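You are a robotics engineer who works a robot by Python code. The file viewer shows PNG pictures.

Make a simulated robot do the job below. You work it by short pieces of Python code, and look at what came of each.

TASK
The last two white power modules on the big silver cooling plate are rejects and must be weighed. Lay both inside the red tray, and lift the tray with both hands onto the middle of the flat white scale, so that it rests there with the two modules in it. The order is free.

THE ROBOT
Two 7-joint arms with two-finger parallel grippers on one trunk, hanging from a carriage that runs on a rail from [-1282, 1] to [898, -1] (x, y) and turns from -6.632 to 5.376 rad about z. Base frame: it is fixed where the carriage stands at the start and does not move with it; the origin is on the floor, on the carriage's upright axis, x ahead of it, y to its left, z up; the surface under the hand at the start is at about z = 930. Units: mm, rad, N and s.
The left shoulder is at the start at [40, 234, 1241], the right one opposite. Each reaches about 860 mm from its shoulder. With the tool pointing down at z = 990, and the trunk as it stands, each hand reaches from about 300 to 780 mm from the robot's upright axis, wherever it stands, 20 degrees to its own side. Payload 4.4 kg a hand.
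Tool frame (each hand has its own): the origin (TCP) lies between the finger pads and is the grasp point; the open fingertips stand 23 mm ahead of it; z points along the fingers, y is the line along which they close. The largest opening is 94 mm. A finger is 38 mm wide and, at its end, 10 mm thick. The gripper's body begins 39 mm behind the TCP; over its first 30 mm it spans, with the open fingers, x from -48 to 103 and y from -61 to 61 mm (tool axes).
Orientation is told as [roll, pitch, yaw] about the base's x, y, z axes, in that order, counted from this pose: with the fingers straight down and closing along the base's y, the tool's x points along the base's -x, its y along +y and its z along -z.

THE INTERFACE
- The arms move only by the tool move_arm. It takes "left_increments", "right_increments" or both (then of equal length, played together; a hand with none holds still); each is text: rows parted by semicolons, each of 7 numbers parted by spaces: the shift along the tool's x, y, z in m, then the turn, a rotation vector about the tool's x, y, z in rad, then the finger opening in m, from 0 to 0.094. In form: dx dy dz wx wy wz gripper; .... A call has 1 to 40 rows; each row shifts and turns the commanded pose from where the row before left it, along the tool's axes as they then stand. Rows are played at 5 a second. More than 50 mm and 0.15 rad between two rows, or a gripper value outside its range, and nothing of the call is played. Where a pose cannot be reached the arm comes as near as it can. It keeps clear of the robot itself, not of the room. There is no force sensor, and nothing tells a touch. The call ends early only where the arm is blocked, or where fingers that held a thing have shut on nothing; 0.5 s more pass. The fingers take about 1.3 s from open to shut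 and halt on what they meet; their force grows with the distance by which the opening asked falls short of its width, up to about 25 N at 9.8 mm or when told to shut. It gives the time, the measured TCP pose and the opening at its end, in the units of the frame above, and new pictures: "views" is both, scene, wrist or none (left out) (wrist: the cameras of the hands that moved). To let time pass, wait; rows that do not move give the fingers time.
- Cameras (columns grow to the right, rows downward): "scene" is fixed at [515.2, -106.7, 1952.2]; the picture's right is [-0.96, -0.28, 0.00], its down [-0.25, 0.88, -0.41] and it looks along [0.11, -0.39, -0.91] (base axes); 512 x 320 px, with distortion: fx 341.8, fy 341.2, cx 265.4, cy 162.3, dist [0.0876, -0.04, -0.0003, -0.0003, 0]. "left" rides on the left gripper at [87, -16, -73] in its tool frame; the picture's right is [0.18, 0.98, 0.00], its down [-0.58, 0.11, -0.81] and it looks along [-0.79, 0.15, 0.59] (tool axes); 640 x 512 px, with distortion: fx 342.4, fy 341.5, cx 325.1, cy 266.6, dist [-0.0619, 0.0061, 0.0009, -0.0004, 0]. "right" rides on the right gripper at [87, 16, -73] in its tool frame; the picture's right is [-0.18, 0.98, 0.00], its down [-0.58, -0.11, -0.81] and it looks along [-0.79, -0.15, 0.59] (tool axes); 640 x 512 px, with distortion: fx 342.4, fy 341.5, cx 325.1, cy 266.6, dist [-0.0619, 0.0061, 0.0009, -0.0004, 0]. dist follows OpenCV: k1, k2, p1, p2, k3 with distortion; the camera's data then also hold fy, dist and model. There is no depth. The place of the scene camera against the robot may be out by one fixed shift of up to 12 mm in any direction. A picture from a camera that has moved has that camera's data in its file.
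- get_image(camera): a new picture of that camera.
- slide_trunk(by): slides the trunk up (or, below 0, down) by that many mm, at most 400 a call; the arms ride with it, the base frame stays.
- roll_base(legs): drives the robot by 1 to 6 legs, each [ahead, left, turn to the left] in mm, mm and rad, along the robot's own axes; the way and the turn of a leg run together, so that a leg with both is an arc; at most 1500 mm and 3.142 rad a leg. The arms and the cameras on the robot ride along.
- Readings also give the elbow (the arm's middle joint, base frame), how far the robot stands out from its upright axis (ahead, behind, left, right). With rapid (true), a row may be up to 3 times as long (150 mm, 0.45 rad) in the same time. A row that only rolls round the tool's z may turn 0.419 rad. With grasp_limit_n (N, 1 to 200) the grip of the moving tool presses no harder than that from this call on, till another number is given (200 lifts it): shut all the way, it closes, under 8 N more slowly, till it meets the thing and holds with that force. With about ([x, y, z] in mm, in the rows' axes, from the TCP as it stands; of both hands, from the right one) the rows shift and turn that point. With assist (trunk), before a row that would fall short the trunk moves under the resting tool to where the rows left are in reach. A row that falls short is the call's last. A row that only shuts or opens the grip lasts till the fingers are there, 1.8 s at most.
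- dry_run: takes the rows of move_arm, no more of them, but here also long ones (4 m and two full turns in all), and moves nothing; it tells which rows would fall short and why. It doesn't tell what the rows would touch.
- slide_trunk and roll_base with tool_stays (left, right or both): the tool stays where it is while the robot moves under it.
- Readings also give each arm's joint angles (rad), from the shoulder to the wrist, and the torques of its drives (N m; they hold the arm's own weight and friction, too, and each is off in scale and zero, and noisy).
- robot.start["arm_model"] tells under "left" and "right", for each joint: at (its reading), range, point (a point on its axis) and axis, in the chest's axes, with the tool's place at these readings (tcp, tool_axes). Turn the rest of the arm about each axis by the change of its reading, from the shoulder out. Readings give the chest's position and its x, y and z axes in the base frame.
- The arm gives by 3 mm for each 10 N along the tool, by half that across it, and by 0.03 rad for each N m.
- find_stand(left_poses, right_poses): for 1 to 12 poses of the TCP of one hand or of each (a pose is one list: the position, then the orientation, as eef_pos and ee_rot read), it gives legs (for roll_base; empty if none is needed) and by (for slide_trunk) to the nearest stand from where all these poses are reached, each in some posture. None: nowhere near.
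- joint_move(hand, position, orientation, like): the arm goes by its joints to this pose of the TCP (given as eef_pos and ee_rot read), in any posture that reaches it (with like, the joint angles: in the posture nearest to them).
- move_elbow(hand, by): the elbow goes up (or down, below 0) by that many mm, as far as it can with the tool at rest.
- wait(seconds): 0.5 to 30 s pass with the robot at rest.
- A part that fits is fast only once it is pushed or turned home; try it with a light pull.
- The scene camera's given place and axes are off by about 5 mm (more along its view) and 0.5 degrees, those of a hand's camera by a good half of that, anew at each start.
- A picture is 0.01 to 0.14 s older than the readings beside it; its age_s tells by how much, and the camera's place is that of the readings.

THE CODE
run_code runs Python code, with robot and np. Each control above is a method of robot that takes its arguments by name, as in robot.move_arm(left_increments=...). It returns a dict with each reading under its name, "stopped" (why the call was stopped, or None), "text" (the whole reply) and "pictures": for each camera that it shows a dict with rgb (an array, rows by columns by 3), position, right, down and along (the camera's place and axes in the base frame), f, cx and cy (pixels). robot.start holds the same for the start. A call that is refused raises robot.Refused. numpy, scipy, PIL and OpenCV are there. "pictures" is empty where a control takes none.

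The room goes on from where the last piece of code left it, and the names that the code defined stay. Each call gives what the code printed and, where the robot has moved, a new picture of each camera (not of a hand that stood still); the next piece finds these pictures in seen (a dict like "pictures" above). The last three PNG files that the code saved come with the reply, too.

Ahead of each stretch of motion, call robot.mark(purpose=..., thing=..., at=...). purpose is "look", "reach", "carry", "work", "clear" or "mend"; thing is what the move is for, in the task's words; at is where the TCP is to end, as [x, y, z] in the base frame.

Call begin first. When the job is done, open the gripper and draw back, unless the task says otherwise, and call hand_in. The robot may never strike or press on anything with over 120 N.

Request:
begin()

```text
The code runs in /workdir/runs/start0.
time: 0.0
left_eef_pos: [527.4, -19.3, 1206.3]
left_ee_rot: [0.0, -0.001, -0.002]
left_gripper_width: 94.3
left_joint angles: [1.513, 0.133, -1.114, 1.463, 1.456, -2.011, 1.29]
left_joint torques: [23.61, 0.05, 7.84, 2.34, 0.03, -0.05, -0.08]
left_elbow: [414.5, 257.9, 1232.1]
right_eef_pos: [395.8, -494.1, 1168.8]
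right_ee_rot: [-0.001, 0.0, 0.001]
right_gripper_width: 93.9
right_joint angles: [0.691, 1.361, -0.293, 1.941, 1.562, -2.009, 0.468]
right_joint torques: [10.33, 13.93, 8.61, 0.93, -0.15, 0.06, -0.16]
right_elbow: [116.1, -598.5, 1190.6]
trunk travel left (down, up): [-378.0, 392.0]
robot x, y, heading: [2.6, 1.2, 0.002]
stands out: [575.0, 94.0, 331.0, 673.0]
chest position: [-0.7, -0.0, 1241.6]
chest axes: [[1.0, 0.0, 0.0], [0.0, 1.0, 0.0], [0.0, 0.0, 1.0]]
at 0 s; pictures: scene, right, left
```

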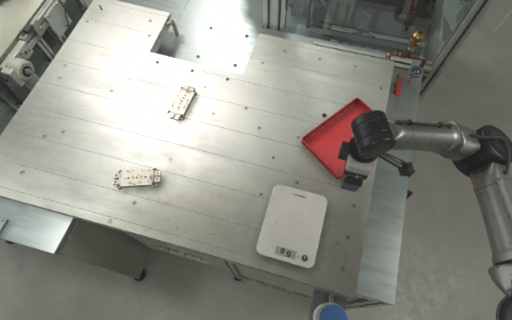

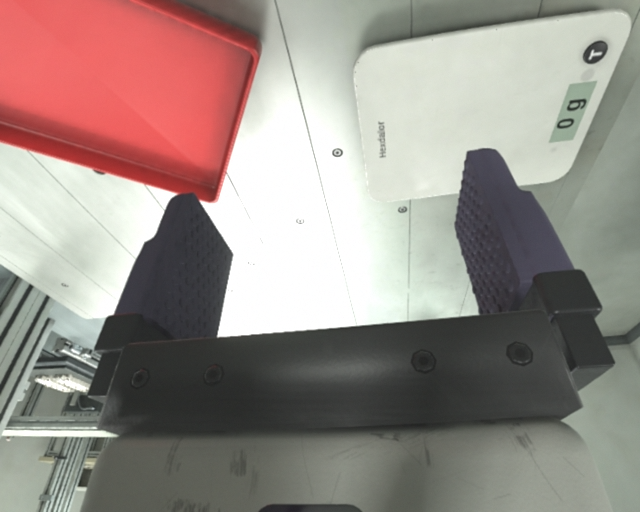

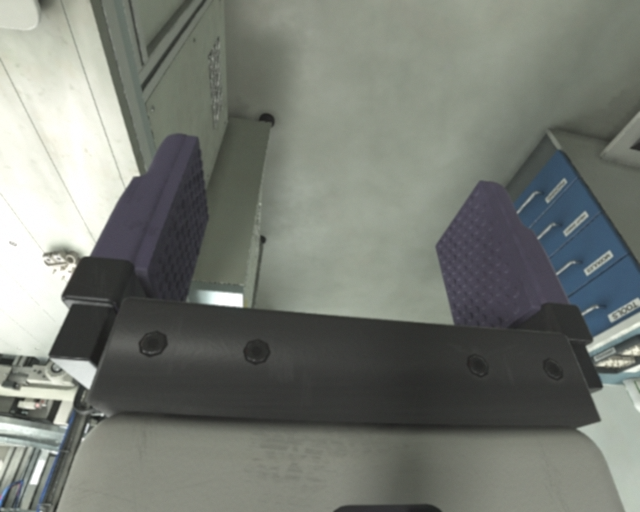

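```python
import cv2, json
from PIL import Image
S=robot.start
print(S.keys())
print(json.dumps(S['arm_model'],default=lambda o:o.tolist()))
for k,p in S['pictures'].items():
    print(k,{a:b for a,b in p.items() if a!='rgb'})
def save(img,name,sc=1,box=None):
    if box: img=img[box[1]:box[3],box[0]:box[2]]
    img=cv2.resize(img,None,fx=sc,fy=sc,interpolation=cv2.INTER_CUBIC)
    Image.fromarray(img).save(name)
save(S['pictures']['scene']['rgb'],'s.png',3)
```

```text
dict_keys(['stopped', 'text', 'time', 'left_eef_pos', 'left_ee_rot', 'left_gripper_width', 'left_joint angles', 'left_joint torques', 'left_elbow', 'right_eef_pos', 'right_ee_rot', 'right_gripper_width', 'right_joint angles', 'right_joint torques', 'right_elbow', 'trunk travel left (down, up)', 'robot x, y, heading', 'stands out', 'chest position', 'chest axes', 'pictures', 'arm_model'])
{"left": {"at": [1.51303, 0.13247, -1.11335, 1.46189, 1.45526, -2.0101, 1.29015], "range": [[-1.15192, 2.96706], [-0.40143, 2.56563], [-2.56563, 2.56563], [0.03491, 2.51327], [-2.86234, 2.86234], [-2.00713, 2.00713], [-3.00197, 3.00197]], "point": [[40.0, 161.4, 0.0], [40.0, 234.4, 0.0], [151.2, 249.2, -6.4], [415.1, 256.0, -7.9], [471.5, 172.5, 33.2], [526.9, -20.0, 127.3], [526.9, -20.0, 72.3]], "axis": [[0.0, -1.0, 0.0], [0.0578, 0.0, 0.9983], [-0.9896, -0.132, 0.0573], [0.0064, -0.4377, -0.8991], [-0.2505, 0.8697, -0.4252], [-0.9609, -0.2769, -0.0003], [-0.0002, -0.0001, 1.0]], "slides": [false, false, false, false, false, false, false], "tcp": [527.0, -20.0, -34.7], "tool_axes": [[-1.0, 0.0001, -0.0002], [0.0001, 1.0, 0.0001], [0.0002, 0.0001, -1.0]]}, "right": {"at": [0.69115, 1.36083, -0.29234, 1.94098, 1.56137, -2.00975, 0.46792], "range": [[-1.15192, 2.96706], [-0.40143, 2.56563], [-2.56563, 2.56563], [0.03491,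 2.51327], [-2.86234, 2.86234], [-2.00713, 2.00713], [-3.00197, 3.00197]], "point": [[40.0, -161.4, 0.0], [40.0, -234.3, 0.0], [54.9, -344.2, -18.0], [118.4, -598.8, -47.8], [216.8, -583.9, -3.8], [395.5, -493.2, 90.1], [395.5, -493.3, 35.1]], "axis": [[0.0, -1.0, 0.0], [-0.7705, 0.0, -0.6374], [0.1328, -0.9781, -0.1606], [-0.3748, -0.1995, 0.9054], [0.8074, 0.4098, 0.4245], [0.4522, -0.8919, 0.001], [0.0001, -0.0011, -1.0]], "slides": [false, false, false, false, false, false, false], "tcp": [395.5, -493.4, -71.9], "tool_axes": [[-1.0, -0.0013, -0.0001], [-0.0013, 1.0, -0.0011], [0.0001, -0.0011, -1.0]]}}
scene {'position': array([ 515.2, -106.7, 1952.2]), 'right': array([-0.9603, -0.2791,  0.    ]), 'down': array([-0.2546,  0.876 , -0.4096]), 'along': array([ 0.1143, -0.3933, -0.9123]), 'f': 341.8, 'cx': 265.4, 'cy': 162.3, 'fy': 341.2, 'dist': array([ 0.0876, -0.04  , -0.0003, -0.0003,  0.    ]), 'model': 'radial', 'age_s': 0.073}
right {'position': array([ 308.7, -476.7, 1243.6]), 'right': array([ 0.1836,  0.983 , -0.0021]), 'down': array([ 0.5811, -0.1068,  0.8068]), 'along': array([ 0.7928, -0.1493, -0.5908]), 'f': 342.4, 'cx': 325.1, 'cy': 266.6, 'fy': 341.5, 'dist': array([-0.0619,  0.0061,  0.0009, -0.0004,  0.    ]), 'model': 'radial', 'age_s': 0.024}
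left {'position': array([ 439.2,  -37.2, 1278.8]), 'right': array([-1.827e-01,  9.831e-01,  8.000e-04]), 'down': array([0.5814, 0.1075, 0.8064]), 'along': array([ 0.7928,  0.1478, -0.5913]), 'f': 342.4, 'cx': 325.1, 'cy': 266.6, 'fy': 341.5, 'dist': array([-0.0619,  0.0061,  0.0009, -0.0004,  0.    ]), 'model': 'radial', 'age_s': 0.044}
at 0 s; pictures: s.png
```

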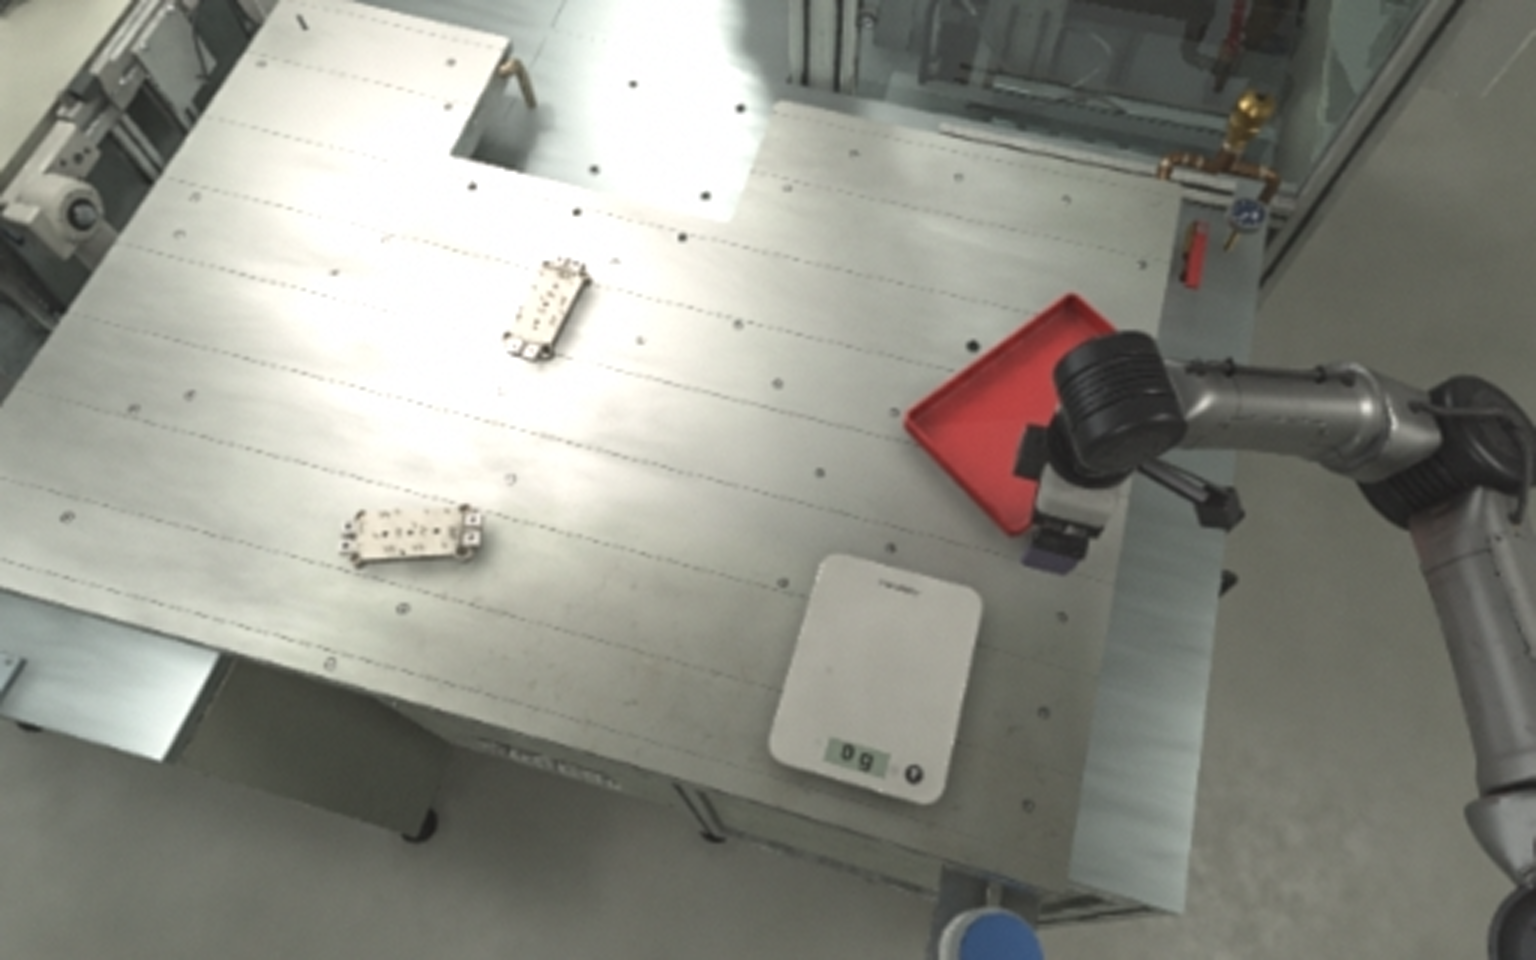

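```python
def K(p): return np.array([[p['f'],0,p['cx']],[0,p['fy'],p['cy']],[0,0,1.]])
def ray(p,u,v):
    n=cv2.undistortPoints(np.array([[[u,v]]],float),K(p),np.array(p['dist']))[0,0]
    d=n[0]*np.array(p['right'])+n[1]*np.array(p['down'])+np.array(p['along'])
    return np.array(p['position']),d/np.linalg.norm(d)
def bp(p,u,v,z):
    o,d=ray(p,u,v); return o+d*(z-o[2])/d[2]
def proj(p,X):
    X=np.atleast_2d(np.array(X,float))-p['position']
    C=np.stack([X@p['right'],X@p['down'],X@p['along']],1)
    return cv2.projectPoints(C,np.zeros(3),np.zeros(3),K(p),np.array(p['dist']))[0][:,0]
def tri(*obs):
    A=np.zeros((3,3));b=np.zeros(3);rs=[]
    for p,u,v in obs:
        o,d=ray(p,u,v);M=np.eye(3)-np.outer(d,d);A+=M;b+=M@o;rs.append((o,M))
    X=np.linalg.solve(A,b)
    return X.round(1),[round(float(np.linalg.norm(M@(X-o))),1) for o,M in rs]
np.set_printoptions(suppress=True,precision=3)
sc=S['pictures']['scene'];r0=S['pictures']['right'];l0=S['pictures']['left']
def crop(p,name,box,s,step=10):
    img=p['rgb'][box[1]:box[3],box[0]:box[2]]
    img=cv2.resize(img,None,fx=s,fy=s,interpolation=cv2.INTER_CUBIC).copy()
    for u in range((box[0]//step+1)*step,box[2],step):
        x=int((u-box[0]+.5)*s); cv2.line(img,(x,0),(x,8),(0,0,255),1); cv2.putText(img,str(u),(x-10,20),0,0.35,(0,0,255),1)
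    for v in range((box[1]//step+1)*step,box[3],step):
        y=int((v-box[1]+.5)*s); cv2.line(img,(0,y),(8,y),(0,0,255),1); cv2.putText(img,str(v),(10,y+4),0,0.35,(0,0,255),1)
    Image.fromarray(img).save(name)
crop(sc,'a.png',(240,80,420,280),6)
crop(sc,'b.png',(95,70,215,200),9)
crop(r0,'c.png',(0,0,640,260),2.4,20)
```

```text
at 0 s; pictures: a.png, b.png, c.png
```

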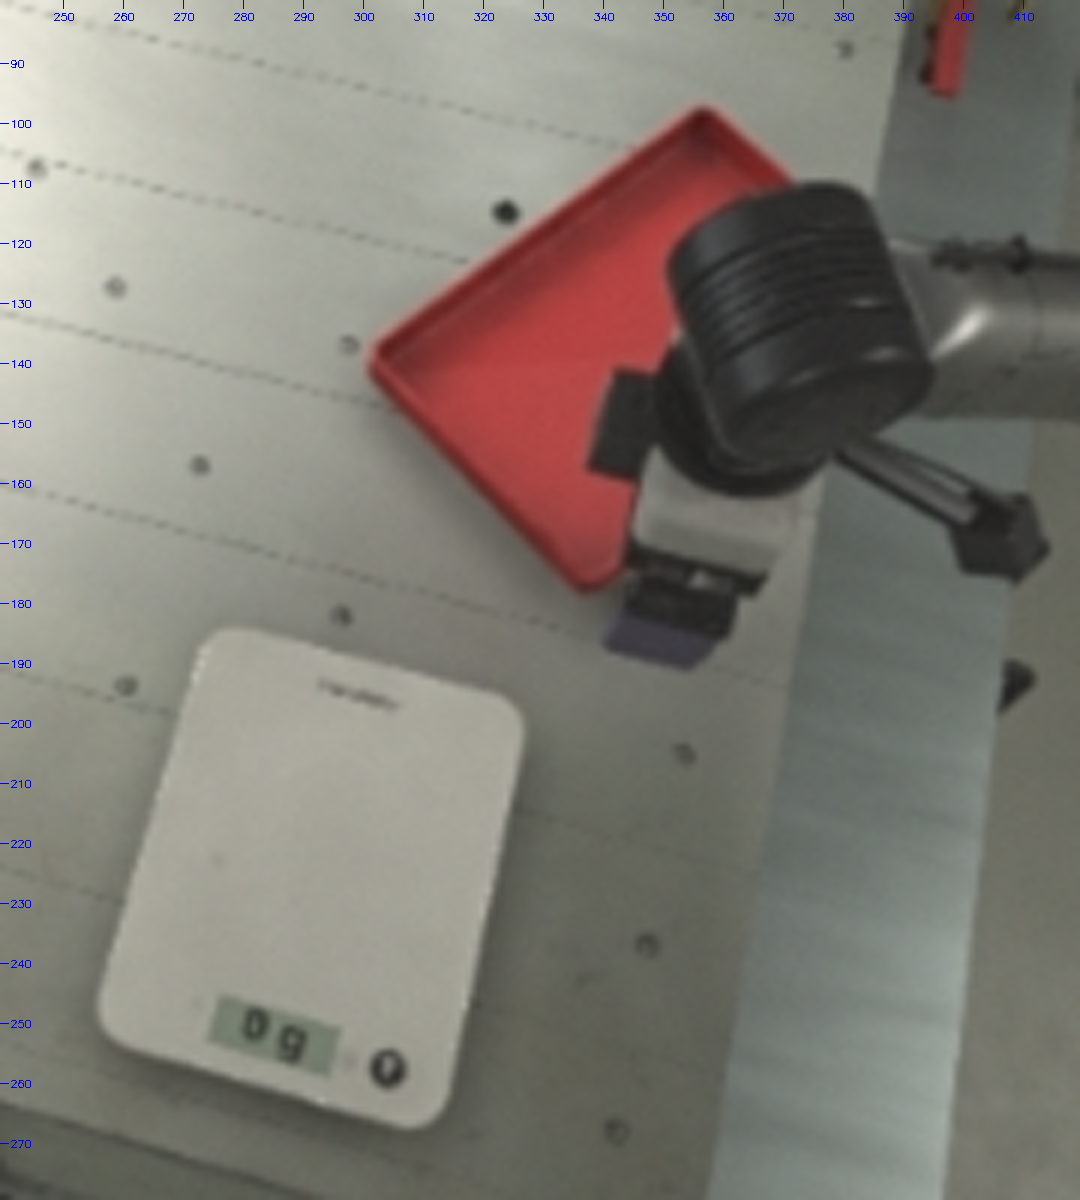

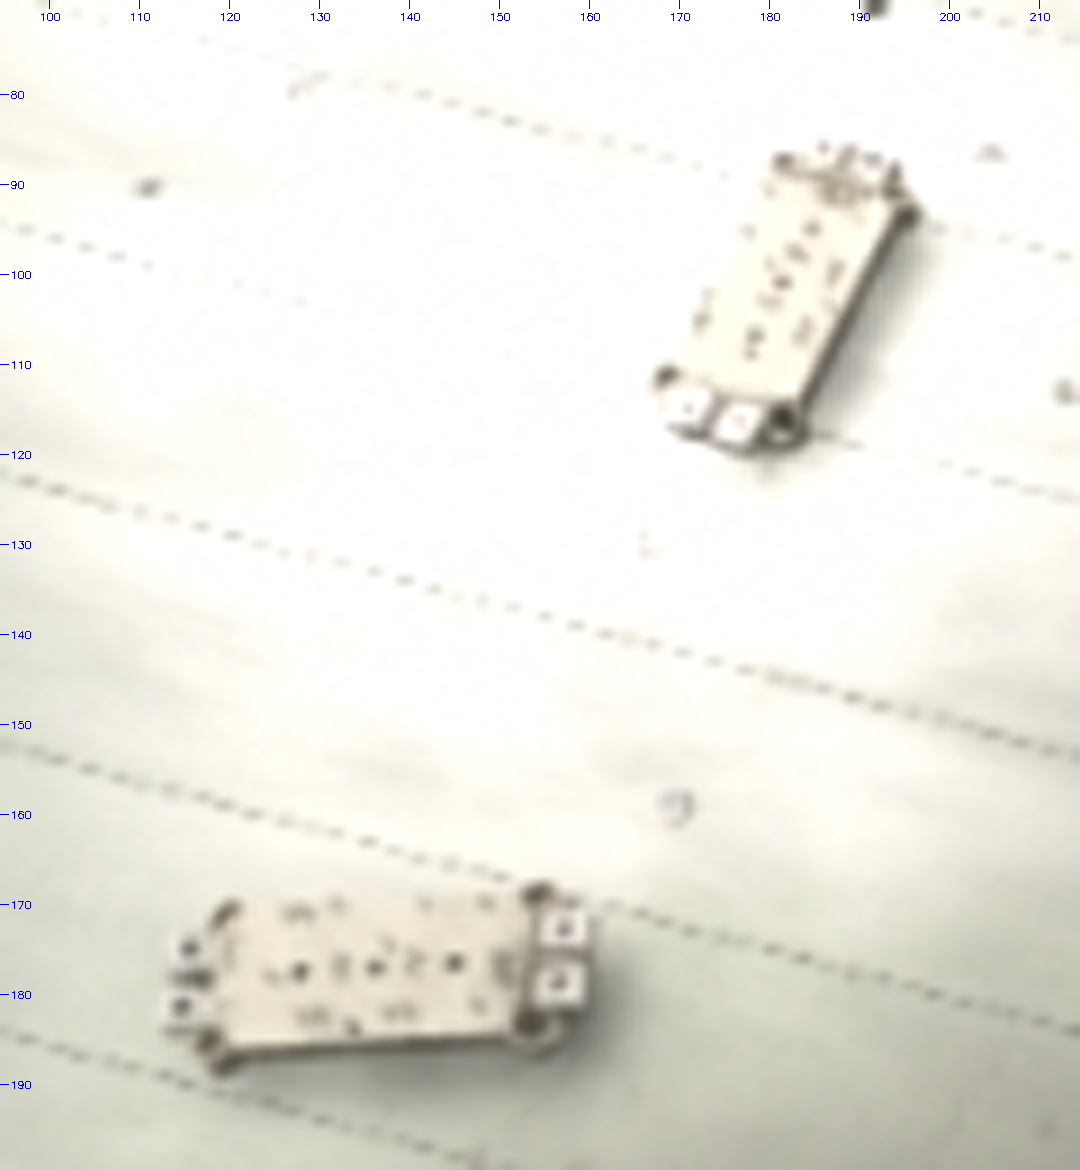

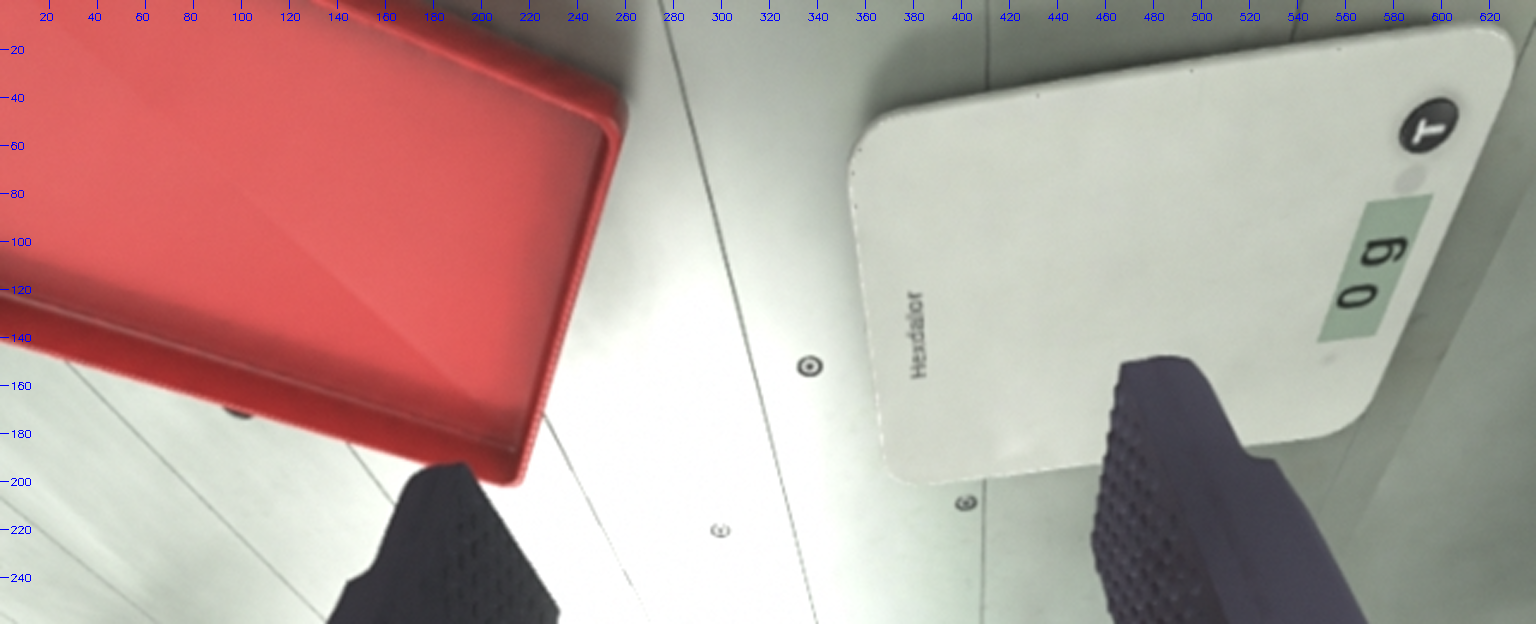

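```python
print('screw1',tri((sc,296.4,182),(r0,337,151.7)))
print('screw2',tri((sc,260.3,193.6),(r0,402,209)))
print('screw3',tri((sc,272.7,157),(r0,299.7,220.5)))
print('T',tri((sc,304,257.5),(r0,595,51.5)))
print('0',tri((sc,281.8,250.2),(r0,565,123)))
print('disp',tri((sc,276,245.3),(r0,548.5,142)), tri((sc,294.3,259),(r0,596.5,80)))
print('tray far',tri((sc,301.5,139.5),(r0,215,200.5)))
print('tray near',tri((sc,337,177.5),(r0,257,52)))
for nm,(u,v) in dict(s1=(337,151.7),s2=(402,209),s3=(299.7,220.5)).items(): print(nm,bp(r0,u,v,930))
for nm,(u,v) in dict(s1=(296.4,182),s2=(260.3,193.6),s3=(272.7,157)).items(): print(nm,bp(sc,u,v,930))
for z in (955,965):
  print('tray',[bp(sc,u,v,z) for u,v in [(300.5,139.5),(337,179),(356.5,96)]])
print('scale',[bp(sc,u,v,950) for u,v in [(274,181.5),(328,196.5),(312.5,270),(253.5,252.5)]])
print('modA',[bp(sc,u,v,940) for u,v in [(119.5,171),(154.5,169),(153.5,183.5),(118,185.5)]])
print('modB',[bp(sc,u,v,940) for u,v in [(181.5,87.5),(195.3,93.3),(181.7,116),(168.5,111.3)]])
print('plate',[bp(sc,u/3,v/3,930) for u,v in [(1070,875),(1178,185),(0,590),(283,0),(778,100)]])
```

```text
screw1 (array([ 528.2, -506.8,  930. ]), [1.8, 1.8])
screw2 (array([ 628.1, -438.4,  928.4]), [1.2, 1.2])
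screw3 (array([ 625.4, -571.9,  928.1]), [1.4, 1.4])
T (array([ 452.1, -283.7,  951.4]), [0.9, 0.9])
0 (array([ 517.7, -285.6,  949.8]), [0.9, 0.9])
disp (array([ 537.6, -294.5,  949.3]), [0.6, 0.6]) (array([ 477.5, -272.2,  950.3]), [0.7, 0.7])
tray far (array([ 549. , -650. ,  953.5]), [0.2, 0.2])
tray near (array([ 409.9, -551.9,  947.4]), [0.4, 0.4])
s1 [ 527.118 -505.21   930.   ]
s2 [ 625.542 -437.586  930.   ]
s3 [ 622.667 -569.867  930.   ]
s1 [ 528.954 -508.683  930.   ]
s2 [ 628.495 -439.058  930.   ]
s3 [ 625.49  -572.551  930.   ]
tray [array([ 552.157, -648.008,  955.   ]), array([ 409.803, -543.993,  955.   ]), array([ 407.034, -867.371,  955.   ])]
tray [array([ 551.786, -642.579,  965.   ]), array([ 410.86 , -539.607,  965.   ]), array([ 408.119, -859.743,  965.   ])]
scale [array([ 596.44 , -482.831,  950.   ]), array([ 424.36 , -481.765,  950.   ]), array([ 422.284, -258.363,  950.   ]), array([ 594.394, -257.416,  950.   ])]
modA [array([1076.779, -385.169,  940.   ]), array([ 975.117, -421.779,  940.   ]), array([ 957.96 , -375.329,  940.   ]), array([1059.305, -339.361,  940.   ])]
modB [array([1010.839, -740.694,  940.   ]), array([ 955.345, -731.467,  940.   ]), array([ 966.524, -630.422,  940.   ]), array([1016.643, -635.194,  940.   ])]
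plate [array([ 291.482, -240.805,  930.   ]), array([  304.614, -1072.07 ,   930.   ]), array([1382.881, -213.222,  930.   ]), array([ 1500.422, -1041.564,   930.   ]), array([  819.748, -1070.164,   930.   ])]
at 0 s; pictures: none, as the robot has not moved
```

```python
def ortho(p,z,xr,yr,s=1,name=None,step=50):
    # picture: right = +x, up = +y
    xs=np.arange(xr[0],xr[1],1/s);ys=np.arange(yr[1],yr[0],-1/s)
    X,Y=np.meshgrid(xs,ys);P=np.stack([X.ravel(),Y.ravel(),np.full(X.size,z)],1)
    D=P-p['position'];C=np.stack([D@p['right'],D@p['down'],D@p['along']],1)
    x=C[:,0]/C[:,2];y=C[:,1]/C[:,2];r2=x*x+y*y;k1,k2,p1,p2,k3=p['dist']
    f=1+k1*r2+k2*r2**2
    u=p['f']*(x*f+2*p1*x*y+p2*(r2+2*x*x))+p['cx'];v=p['fy']*(y*f+p1*(r2+2*y*y)+2*p2*x*y)+p['cy']
    bad=(C[:,2]<=0)|(r2>2.2);u[bad]=-9
    img=cv2.remap(p['rgb'],u.reshape(X.shape).astype('f4'),v.reshape(X.shape).astype('f4'),cv2.INTER_CUBIC)
    if step:
      for gx in range(int(np.ceil(xr[0]/step)*step),int(xr[1]),step):
        cv2.putText(img,str(gx),(int((gx-xr[0])*s)-12,12),0,0.38,(0,0,255),1)
        for gy in range(int(np.ceil(yr[0]/step)*step),int(yr[1]),step):
            cv2.drawMarker(img,(int((gx-xr[0])*s),int((yr[1]-gy)*s)),(0,0,255),0,6,1)
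      for gy in range(int(np.ceil(yr[0]/step)*step),int(yr[1]),step):
        cv2.putText(img,str(gy),(0,int((yr[1]-gy)*s)+4),0,0.38,(0,0,255),1)
    if name: Image.fromarray(img).save(name)
    return img
ortho(sc,945,(150,1250),(-1150,-100),1,'a.png')
ortho(r0,952,(250,700),(-950,-200),1.5,'b.png')
crop(l0,'c.png',(0,0,240,320),4,20);
```

```text
at 0 s; pictures: a.png, b.png, c.png
```

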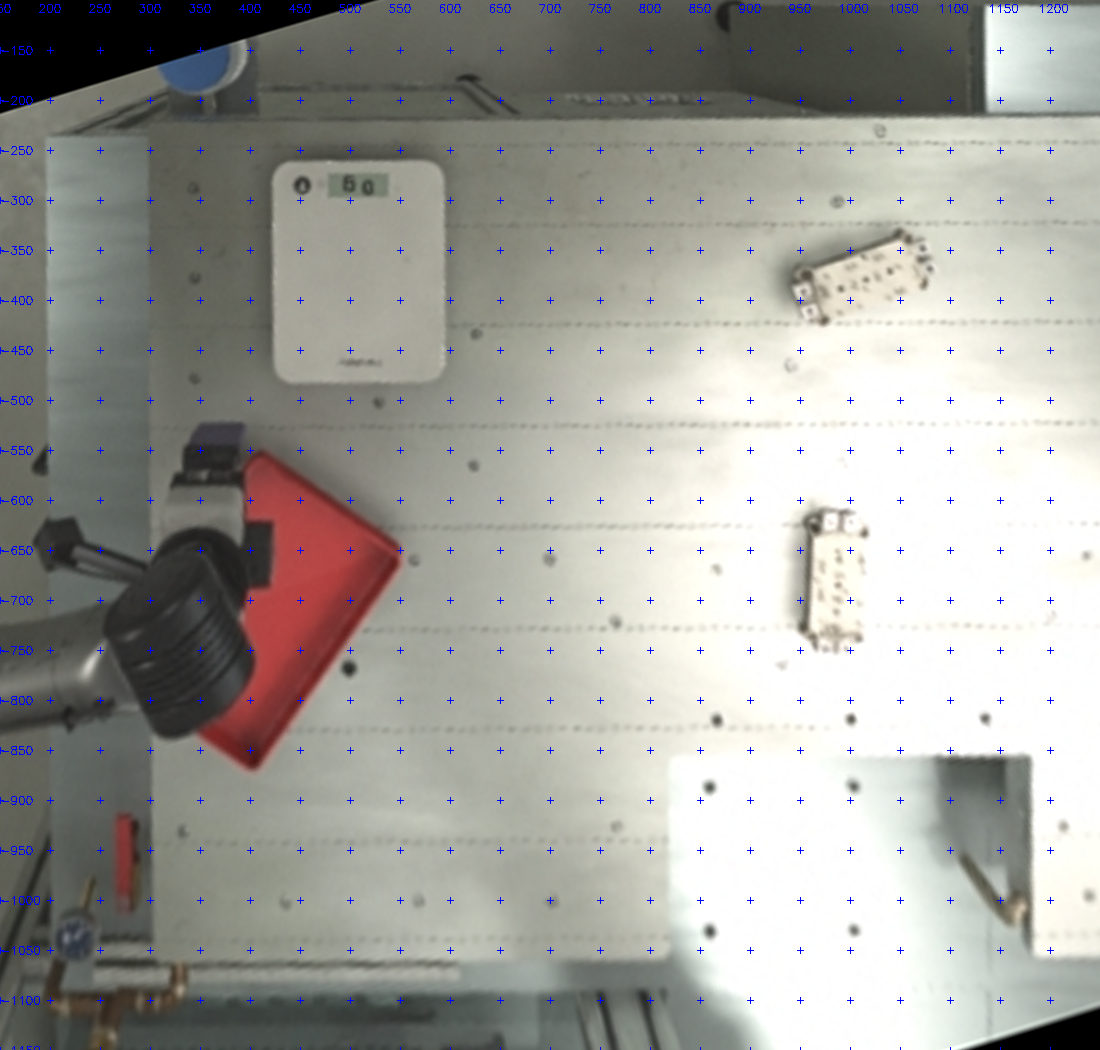

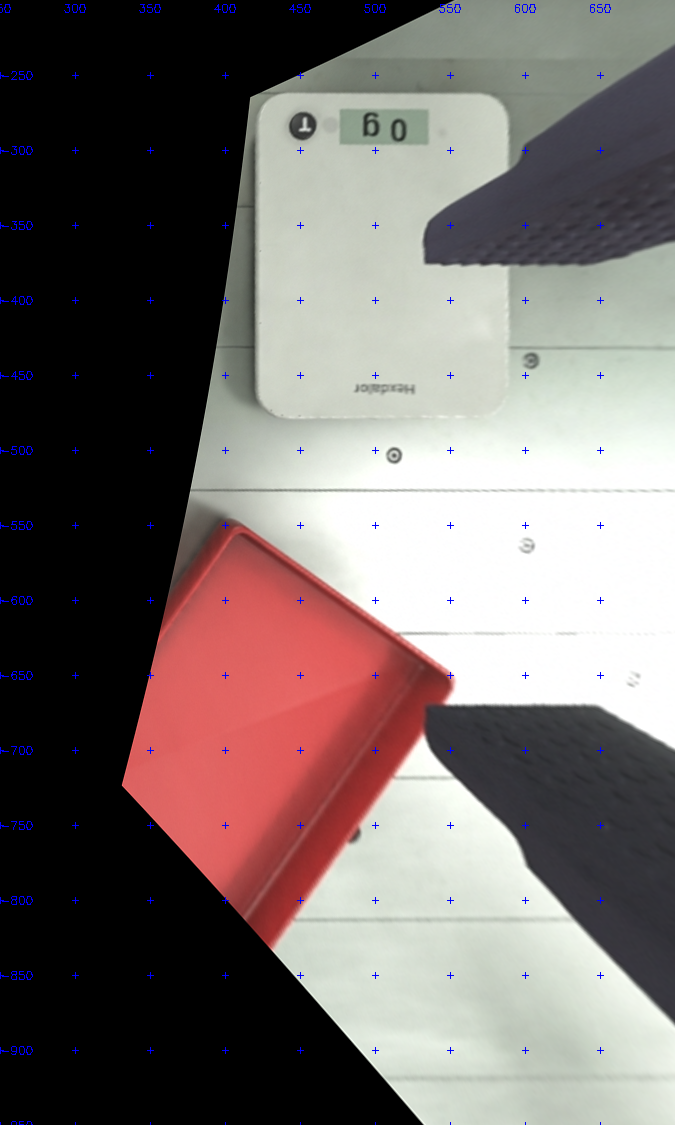

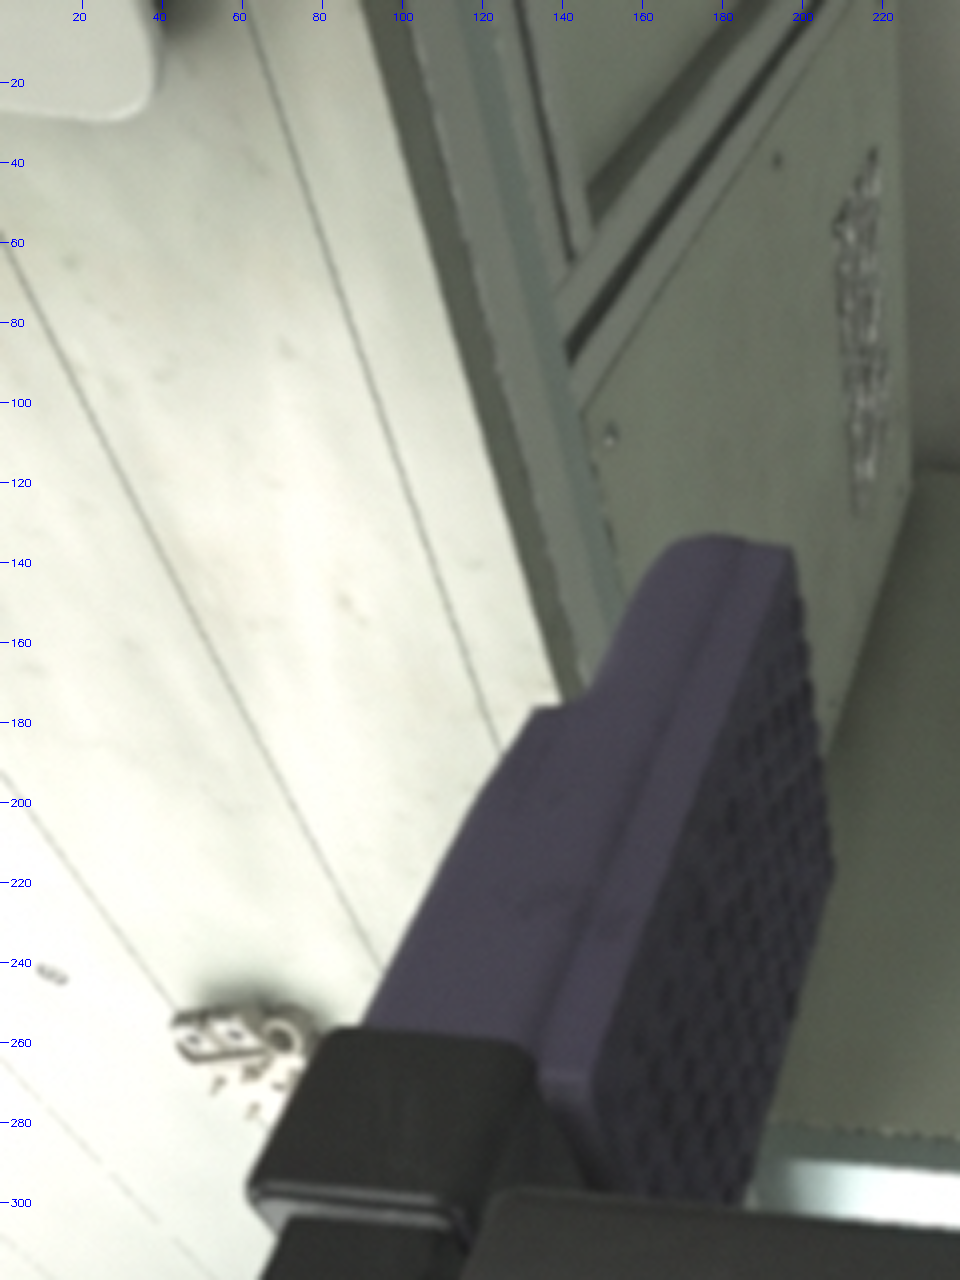

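```python
from scipy.spatial.transform import Rotation as Rot, Slerp
R0=np.diag([-1.,1,-1])
def Rm(rpy): return Rot.from_euler('xyz',rpy).as_matrix()@R0
def rpy(R): return Rot.from_matrix(R@R0).as_euler('xyz')
d2r=np.pi/180
def show(r):
    print(r['text'])
r=robot.find_stand(left_poses=[[1015,-380,956,0,0,21*d2r]],right_poses=[[986,-682,956,0,0,-95*d2r]]);show(r)
r=robot.find_stand(left_poses=[[477,-600,960,0,0,-34*d2r]],right_poses=[[331,-816,960,0,0,-34*d2r]]);show(r)
r=robot.find_stand(left_poses=[[477,-600,960,0,-.26,-34*d2r]],right_poses=[[331,-816,960,0,-.26,-34*d2r]]);show(r)
crop(sc,'a.png',(280,260,400,320),8)
ortho(sc,946,(900,1120),(-780,-300),2.4,'b.png',20);
```

```text
legs: [[825.8, -0.7, 0.0], [0.0, 0.0, -0.524]]
by: -100.0
legs: None
by: None
legs: [[300.8, -0.2, 0.0], [0.0, 0.0, -1.047]]
by: -100.0
at 0 s; pictures: scene, a.png, b.png
```

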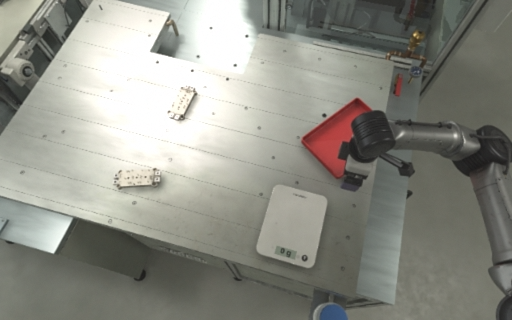

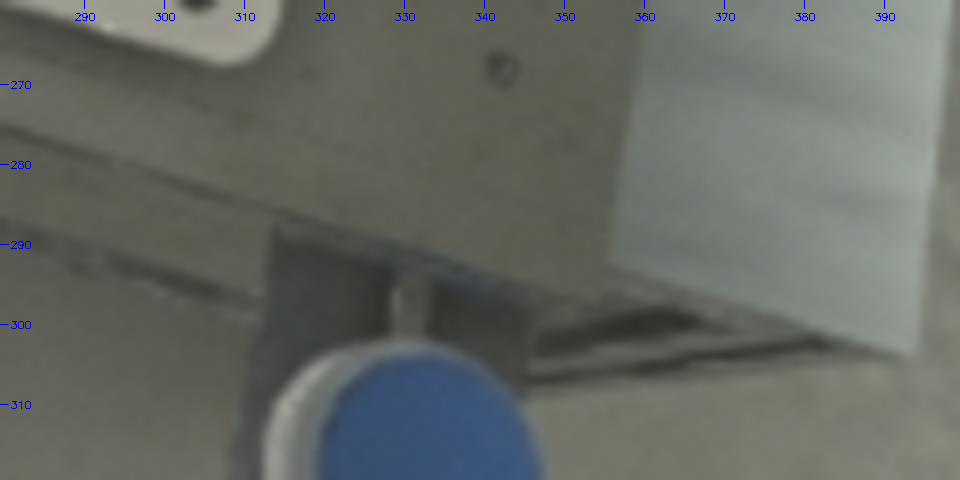

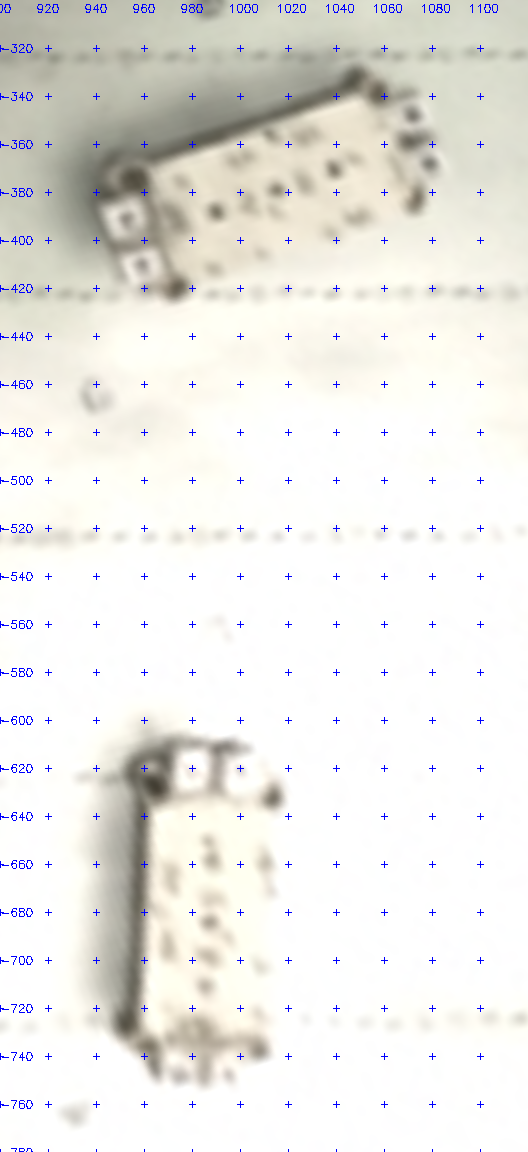

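```python
cur=S
def pose(r,h): return np.array(r[h+'_eef_pos'],float),Rm(r[h+'_ee_rot'])
def P(x,y,z,yaw,pitch=0,roll=0): return np.array([x,y,z],float),Rm([roll*d2r,pitch*d2r,yaw*d2r])
def rows_from(p0,poses,grips):
    out=[];p,R=p0
    for (q,Q),g in zip(poses,grips):
        d=R.T@(q-p)/1000;w=Rot.from_matrix(R.T@Q).as_rotvec()
        out.append(' '.join('%.5f'%x for x in [*d,*w,g/1000]));p,R=q,Q
    return '; '.join(out)
def lin(a,b,ts):
    sl=Slerp([0,1],Rot.from_matrix([a[1],b[1]]))
    return [(a[0]+(b[0]-a[0])*t,sl(min(1,t)).as_matrix()) for t in ts]
def uni(n): return np.arange(1,n+1)/n
def ease(n):
    t=uni(n); return 0.5*t+0.5*(3*t*t-2*t**3)
def Rz(a): return Rot.from_euler('z',a).as_matrix()
def rel(ps,x,h,dz=0):
    T=Rz(-h*d2r); return T@(ps[0]-np.array([x,0,dz])),T@ps[1]
AM=S['arm_model']
def fk(h,q):
    m=AM[h];R=np.eye(3);t=np.zeros(3);pts=[]
    for i in range(7):
        a=np.array(m['axis'][i]);p=np.array(m['point'][i]);pts.append(R@p+t)
        Q=Rot.from_rotvec(a/np.linalg.norm(a)*(q[i]-m['at'][i])).as_matrix()
        t=t+R@(p-Q@p);R=R@Q
    return R@np.array(m['tcp'])+t,R@np.array(m['tool_axes']).T,pts
for e in (0.035,0.2,.3,.4,.5,.6,.7,.8,1,2.5):
    q=list(AM['left']['at']);q[3]=e;_,_,pts=fk('left',q);print(e,np.linalg.norm(pts[5]-pts[1]).round(1))
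def wd(h,ps,x,hd,dz=0):
    p,R=rel(ps,x,hd,dz);w=p-162*R[:,2];return round(float(np.linalg.norm(w-np.array([40,234.4 if h=='left' else -234.4,1241.6]))))
def dry(L,Rr,gl=94,gr=94):
    r=robot.dry_run(left_increments=rows_from(pose(cur,'left'),L,[gl]*len(L)),right_increments=rows_from(pose(cur,'right'),Rr,[gr]*len(Rr)));show(r);return r
x,h=800,-45
print(wd('left',P(1015,-380,956,21),x,h),wd('right',P(986,-682,956,-93),x,h))
dry([rel(P(1015,-380,1060,21),x,h),rel(P(1015,-380,956,21),x,h)],[rel(P(986,-682,1060,-93),x,h),rel(P(986,-682,956,-93),x,h)]);
```

```text
0.035 701.0
0.2 702.8
0.3 701.6
0.4 698.6
0.5 693.9
0.6 687.4
0.7 679.3
0.8 669.4
1 644.8
2.5 283.9
532 598
every row is in reach
at 0 s; pictures: scene
```

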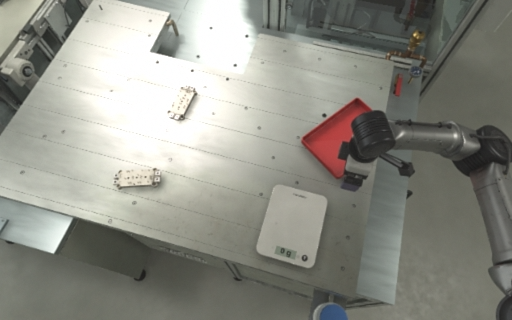

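```python
x,h=720,-28
seq=[P(986,-682,1040,-93),P(986,-682,955,-93),P(986,-682,1020,-93),P(700,-710,1030,-60),P(378,-746,1020,-34),P(378,-746,958,-34),P(378,-746,1020,-34),P(700,-560,1030,-10),P(1015,-380,1040,21),P(1015,-380,955,21),P(1015,-380,1020,21),P(430,-670,1020,-34),P(430,-670,958,-34)]
r=robot.dry_run(right_increments=rows_from(pose(cur,'right'),[rel(s,x,h) for s in seq],[94]*len(seq)));show(r);print([wd('right',s,x,h) for s in seq]);print(r.keys())
for tilt in (0,-8,-12,-15):
    x,h=385+tilt*2.2,-62
    L=[P(477,-600,1040,-34,tilt),P(477,-600,960,-34,tilt)];Rr=[P(331,-816,1040,-34,tilt),P(331,-816,960,-34,tilt)]
    print(tilt,wd('left',L[1],x,h),wd('right',Rr[1],x,h))
    L+=[P(477,-600,1010,-34,tilt),P(637,-383,1010,-90,tilt),P(637,-383,980,-90,tilt)];Rr+=[P(331,-816,1010,-34,tilt),P(377,-383,1010,-90,tilt),P(377,-383,980,-90,tilt)]
    dry([rel(s,x,h) for s in L],[rel(s,x,h) for s in Rr])
```

```text
every row is in reach
[571, 583, 573, 490, 588, 597, 588, 342, 403, 420, 405, 497, 508]
dict_keys(['stopped', 'text', 'every row is in reach', 'pictures'])
0 698 694
left hand would fall short: row 2, 3 (row 2: joint 2 at its end (1 is at the shoulder); short by 65.0 mm and 0.0 rad; another posture of the arm reaches the last pose; with assist the robot looks for a place from which the rows are in reach)
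-8 686 682
every row is in reach
-12 681 676
every row is in reach
-15 677 672
every row is in reach
at 0 s; pictures: scene
```

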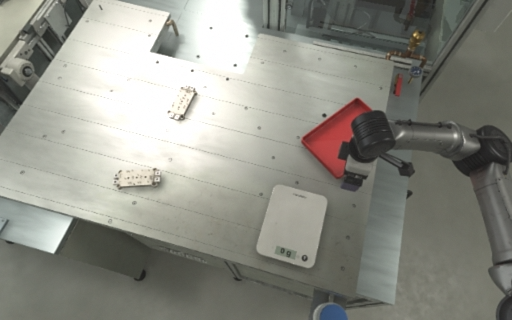

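```python
robot.mark(purpose='reach',thing='white power module',at=[986,-682,955])
cur=robot.roll_base(legs=[[720,0,0],[0,0,-28*d2r]]);show(cur)
```

```text
time: 5.4
left_eef_pos: [1169.1, -264.8, 1205.9]
left_ee_rot: [0.0, 0.0, -0.486]
left_gripper_width: 94.3
left_joint angles: [1.513, 0.133, -1.114, 1.463, 1.456, -2.011, 1.29]
left_joint torques: [22.88, 0.55, 7.66, 2.69, 0.08, 0.04, -0.1]
left_elbow: [1202.2, 30.0, 1234.5]
right_eef_pos: [831.3, -621.3, 1168.7]
right_ee_rot: [0.0, 0.0, -0.487]
right_gripper_width: 93.9
right_joint angles: [0.691, 1.361, -0.291, 1.941, 1.562, -2.009, 0.468]
right_joint torques: [10.87, 13.3, 8.48, 0.45, -0.3, -0.05, -0.11]
right_elbow: [537.3, -585.8, 1193.1]
trunk travel left (down, up): [-378.0, 392.0]
robot x, y, heading: [714.4, 0.1, -0.486]
stands out: [575.0, 94.0, 332.0, 673.0]
chest position: [712.9, -0.4, 1240.7]
chest axes: [[0.8838, -0.4678, 0.0002], [0.4678, 0.8838, 0.0003], [-0.0003, -0.0001, 1.0]]
at 5 s; pictures: scene, right, left
```

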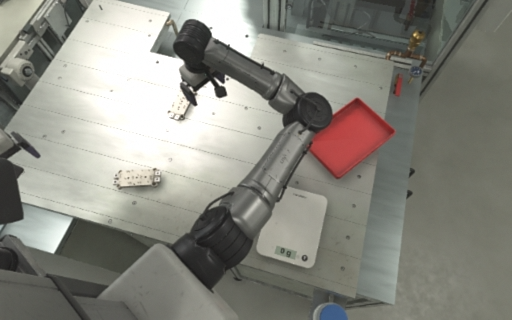

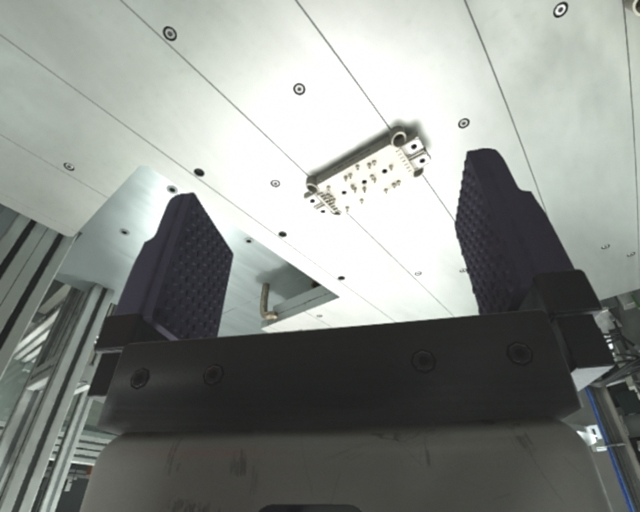

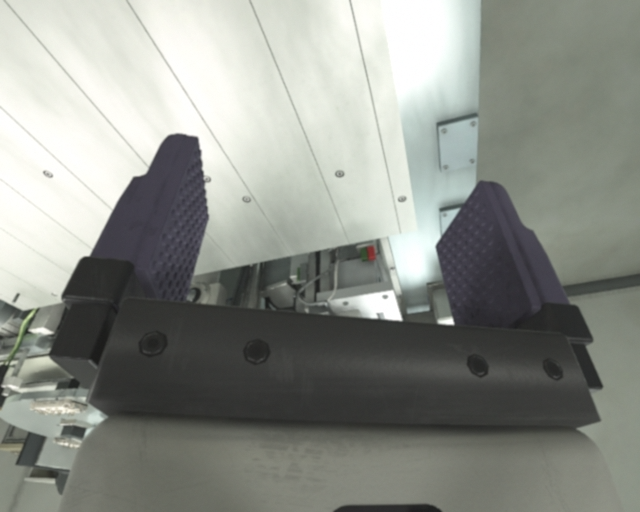

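```python
r1=seen['right'];sc1=seen['scene']
crop(r1,'a.png',(290,110,450,230),7)
ortho(r1,946,(920,1060),(-780,-580),5,'b.png',20)
ortho(sc1,952,(220,600),(-900,-520),2.6,'c.png',20);
```

```text
at 5 s; pictures: a.png, b.png, c.png
```

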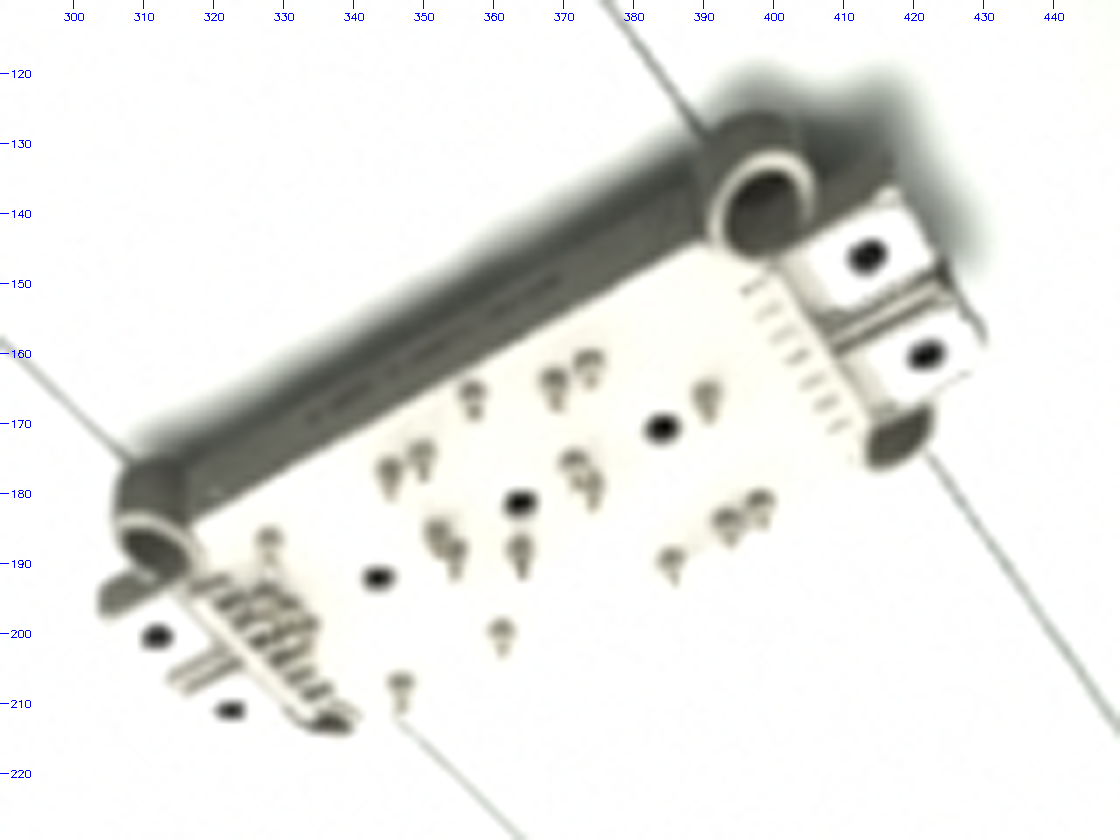

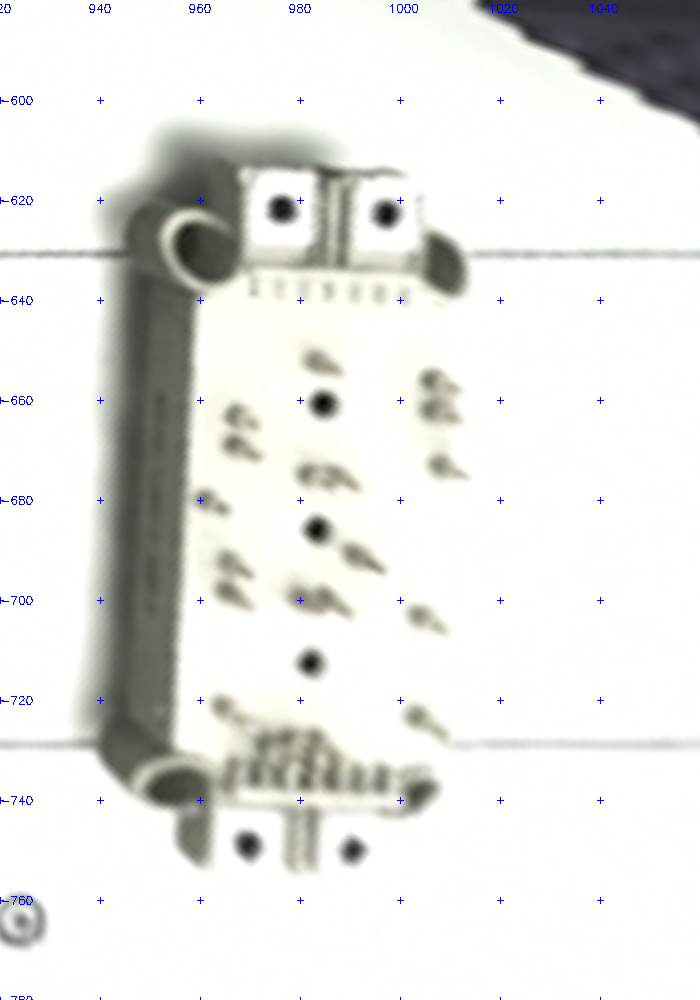

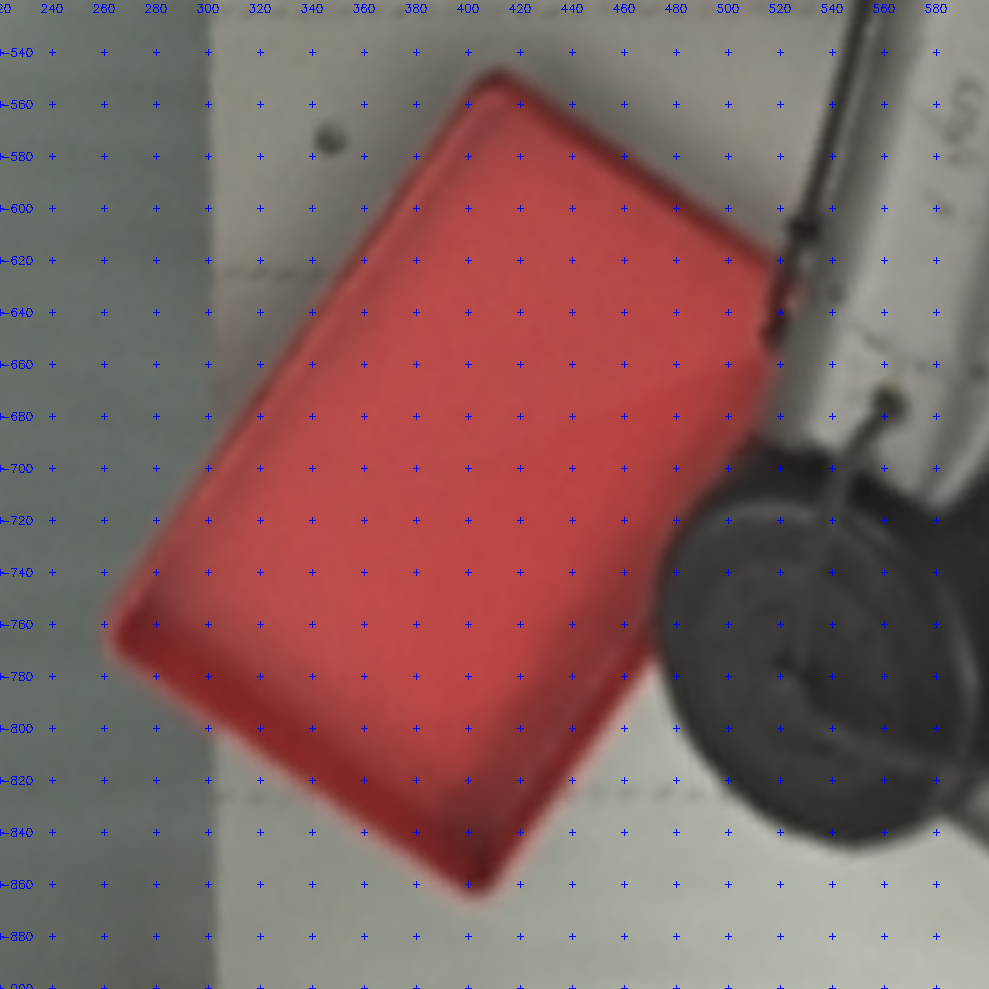

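```python
def brief(r,hs=('left','right')):
    print('t',r['time'],'stopped',r['stopped'])
    for h in hs: print(h,r[h+'_eef_pos'],np.array(r[h+'_ee_rot'])/d2r,r[h+'_gripper_width'],'q',r[h+'_joint angles'],'tau',r[h+'_joint torques'],'elbow',r[h+'_elbow'])
    print('chest',r['chest position'],r['robot x, y, heading'])
cmd={h:pose(cur,h) for h in ('left','right')}
def go(L=None,Rr=None,gl=None,gr=None,dry=False,**kw):
    global cur
    a={}
    for h,ps,g in (('left',L,gl),('right',Rr,gr)):
        if ps is not None:
            g=[g]*len(ps) if np.isscalar(g) else g
            a[h+'_increments']=rows_from(cmd[h],ps,g)
    if dry:
        r=robot.dry_run(**a);show(r);return r
    cur=robot.move_arm(**a,**kw)
    hs=[]
    for h,ps in (('left',L),('right',Rr)):
        if ps is not None: cmd[h]=ps[-1];hs.append(h)
    brief(cur,hs)
    if cur['stopped']: print(cur['text'])
    return cur
path=lin(cmd['right'],P(984,-685,1005,-93),ease(11))
go(Rr=path,gr=80,dry=True)
robot.mark(purpose='reach',thing='white power module',at=[984,-685,955])
go(Rr=path,gr=80);
```

```text
every row is in reach
t 8.0 stopped None
right [986.0, -686.1, 1004.0] [ -0.172  -0.286 -92.934] 80.2 q [0.929, 0.948, -0.745, 1.377, 1.155, -1.761, 1.372] tau [17.74, 9.43, 9.05, 3.87, -0.24, 0.14, -0.1] elbow [679.8, -579.9, 1119.5]
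chest [712.6, -0.4, 1240.7] [714.3, 0.2, -0.486]
at 8 s; pictures: scene, right
```

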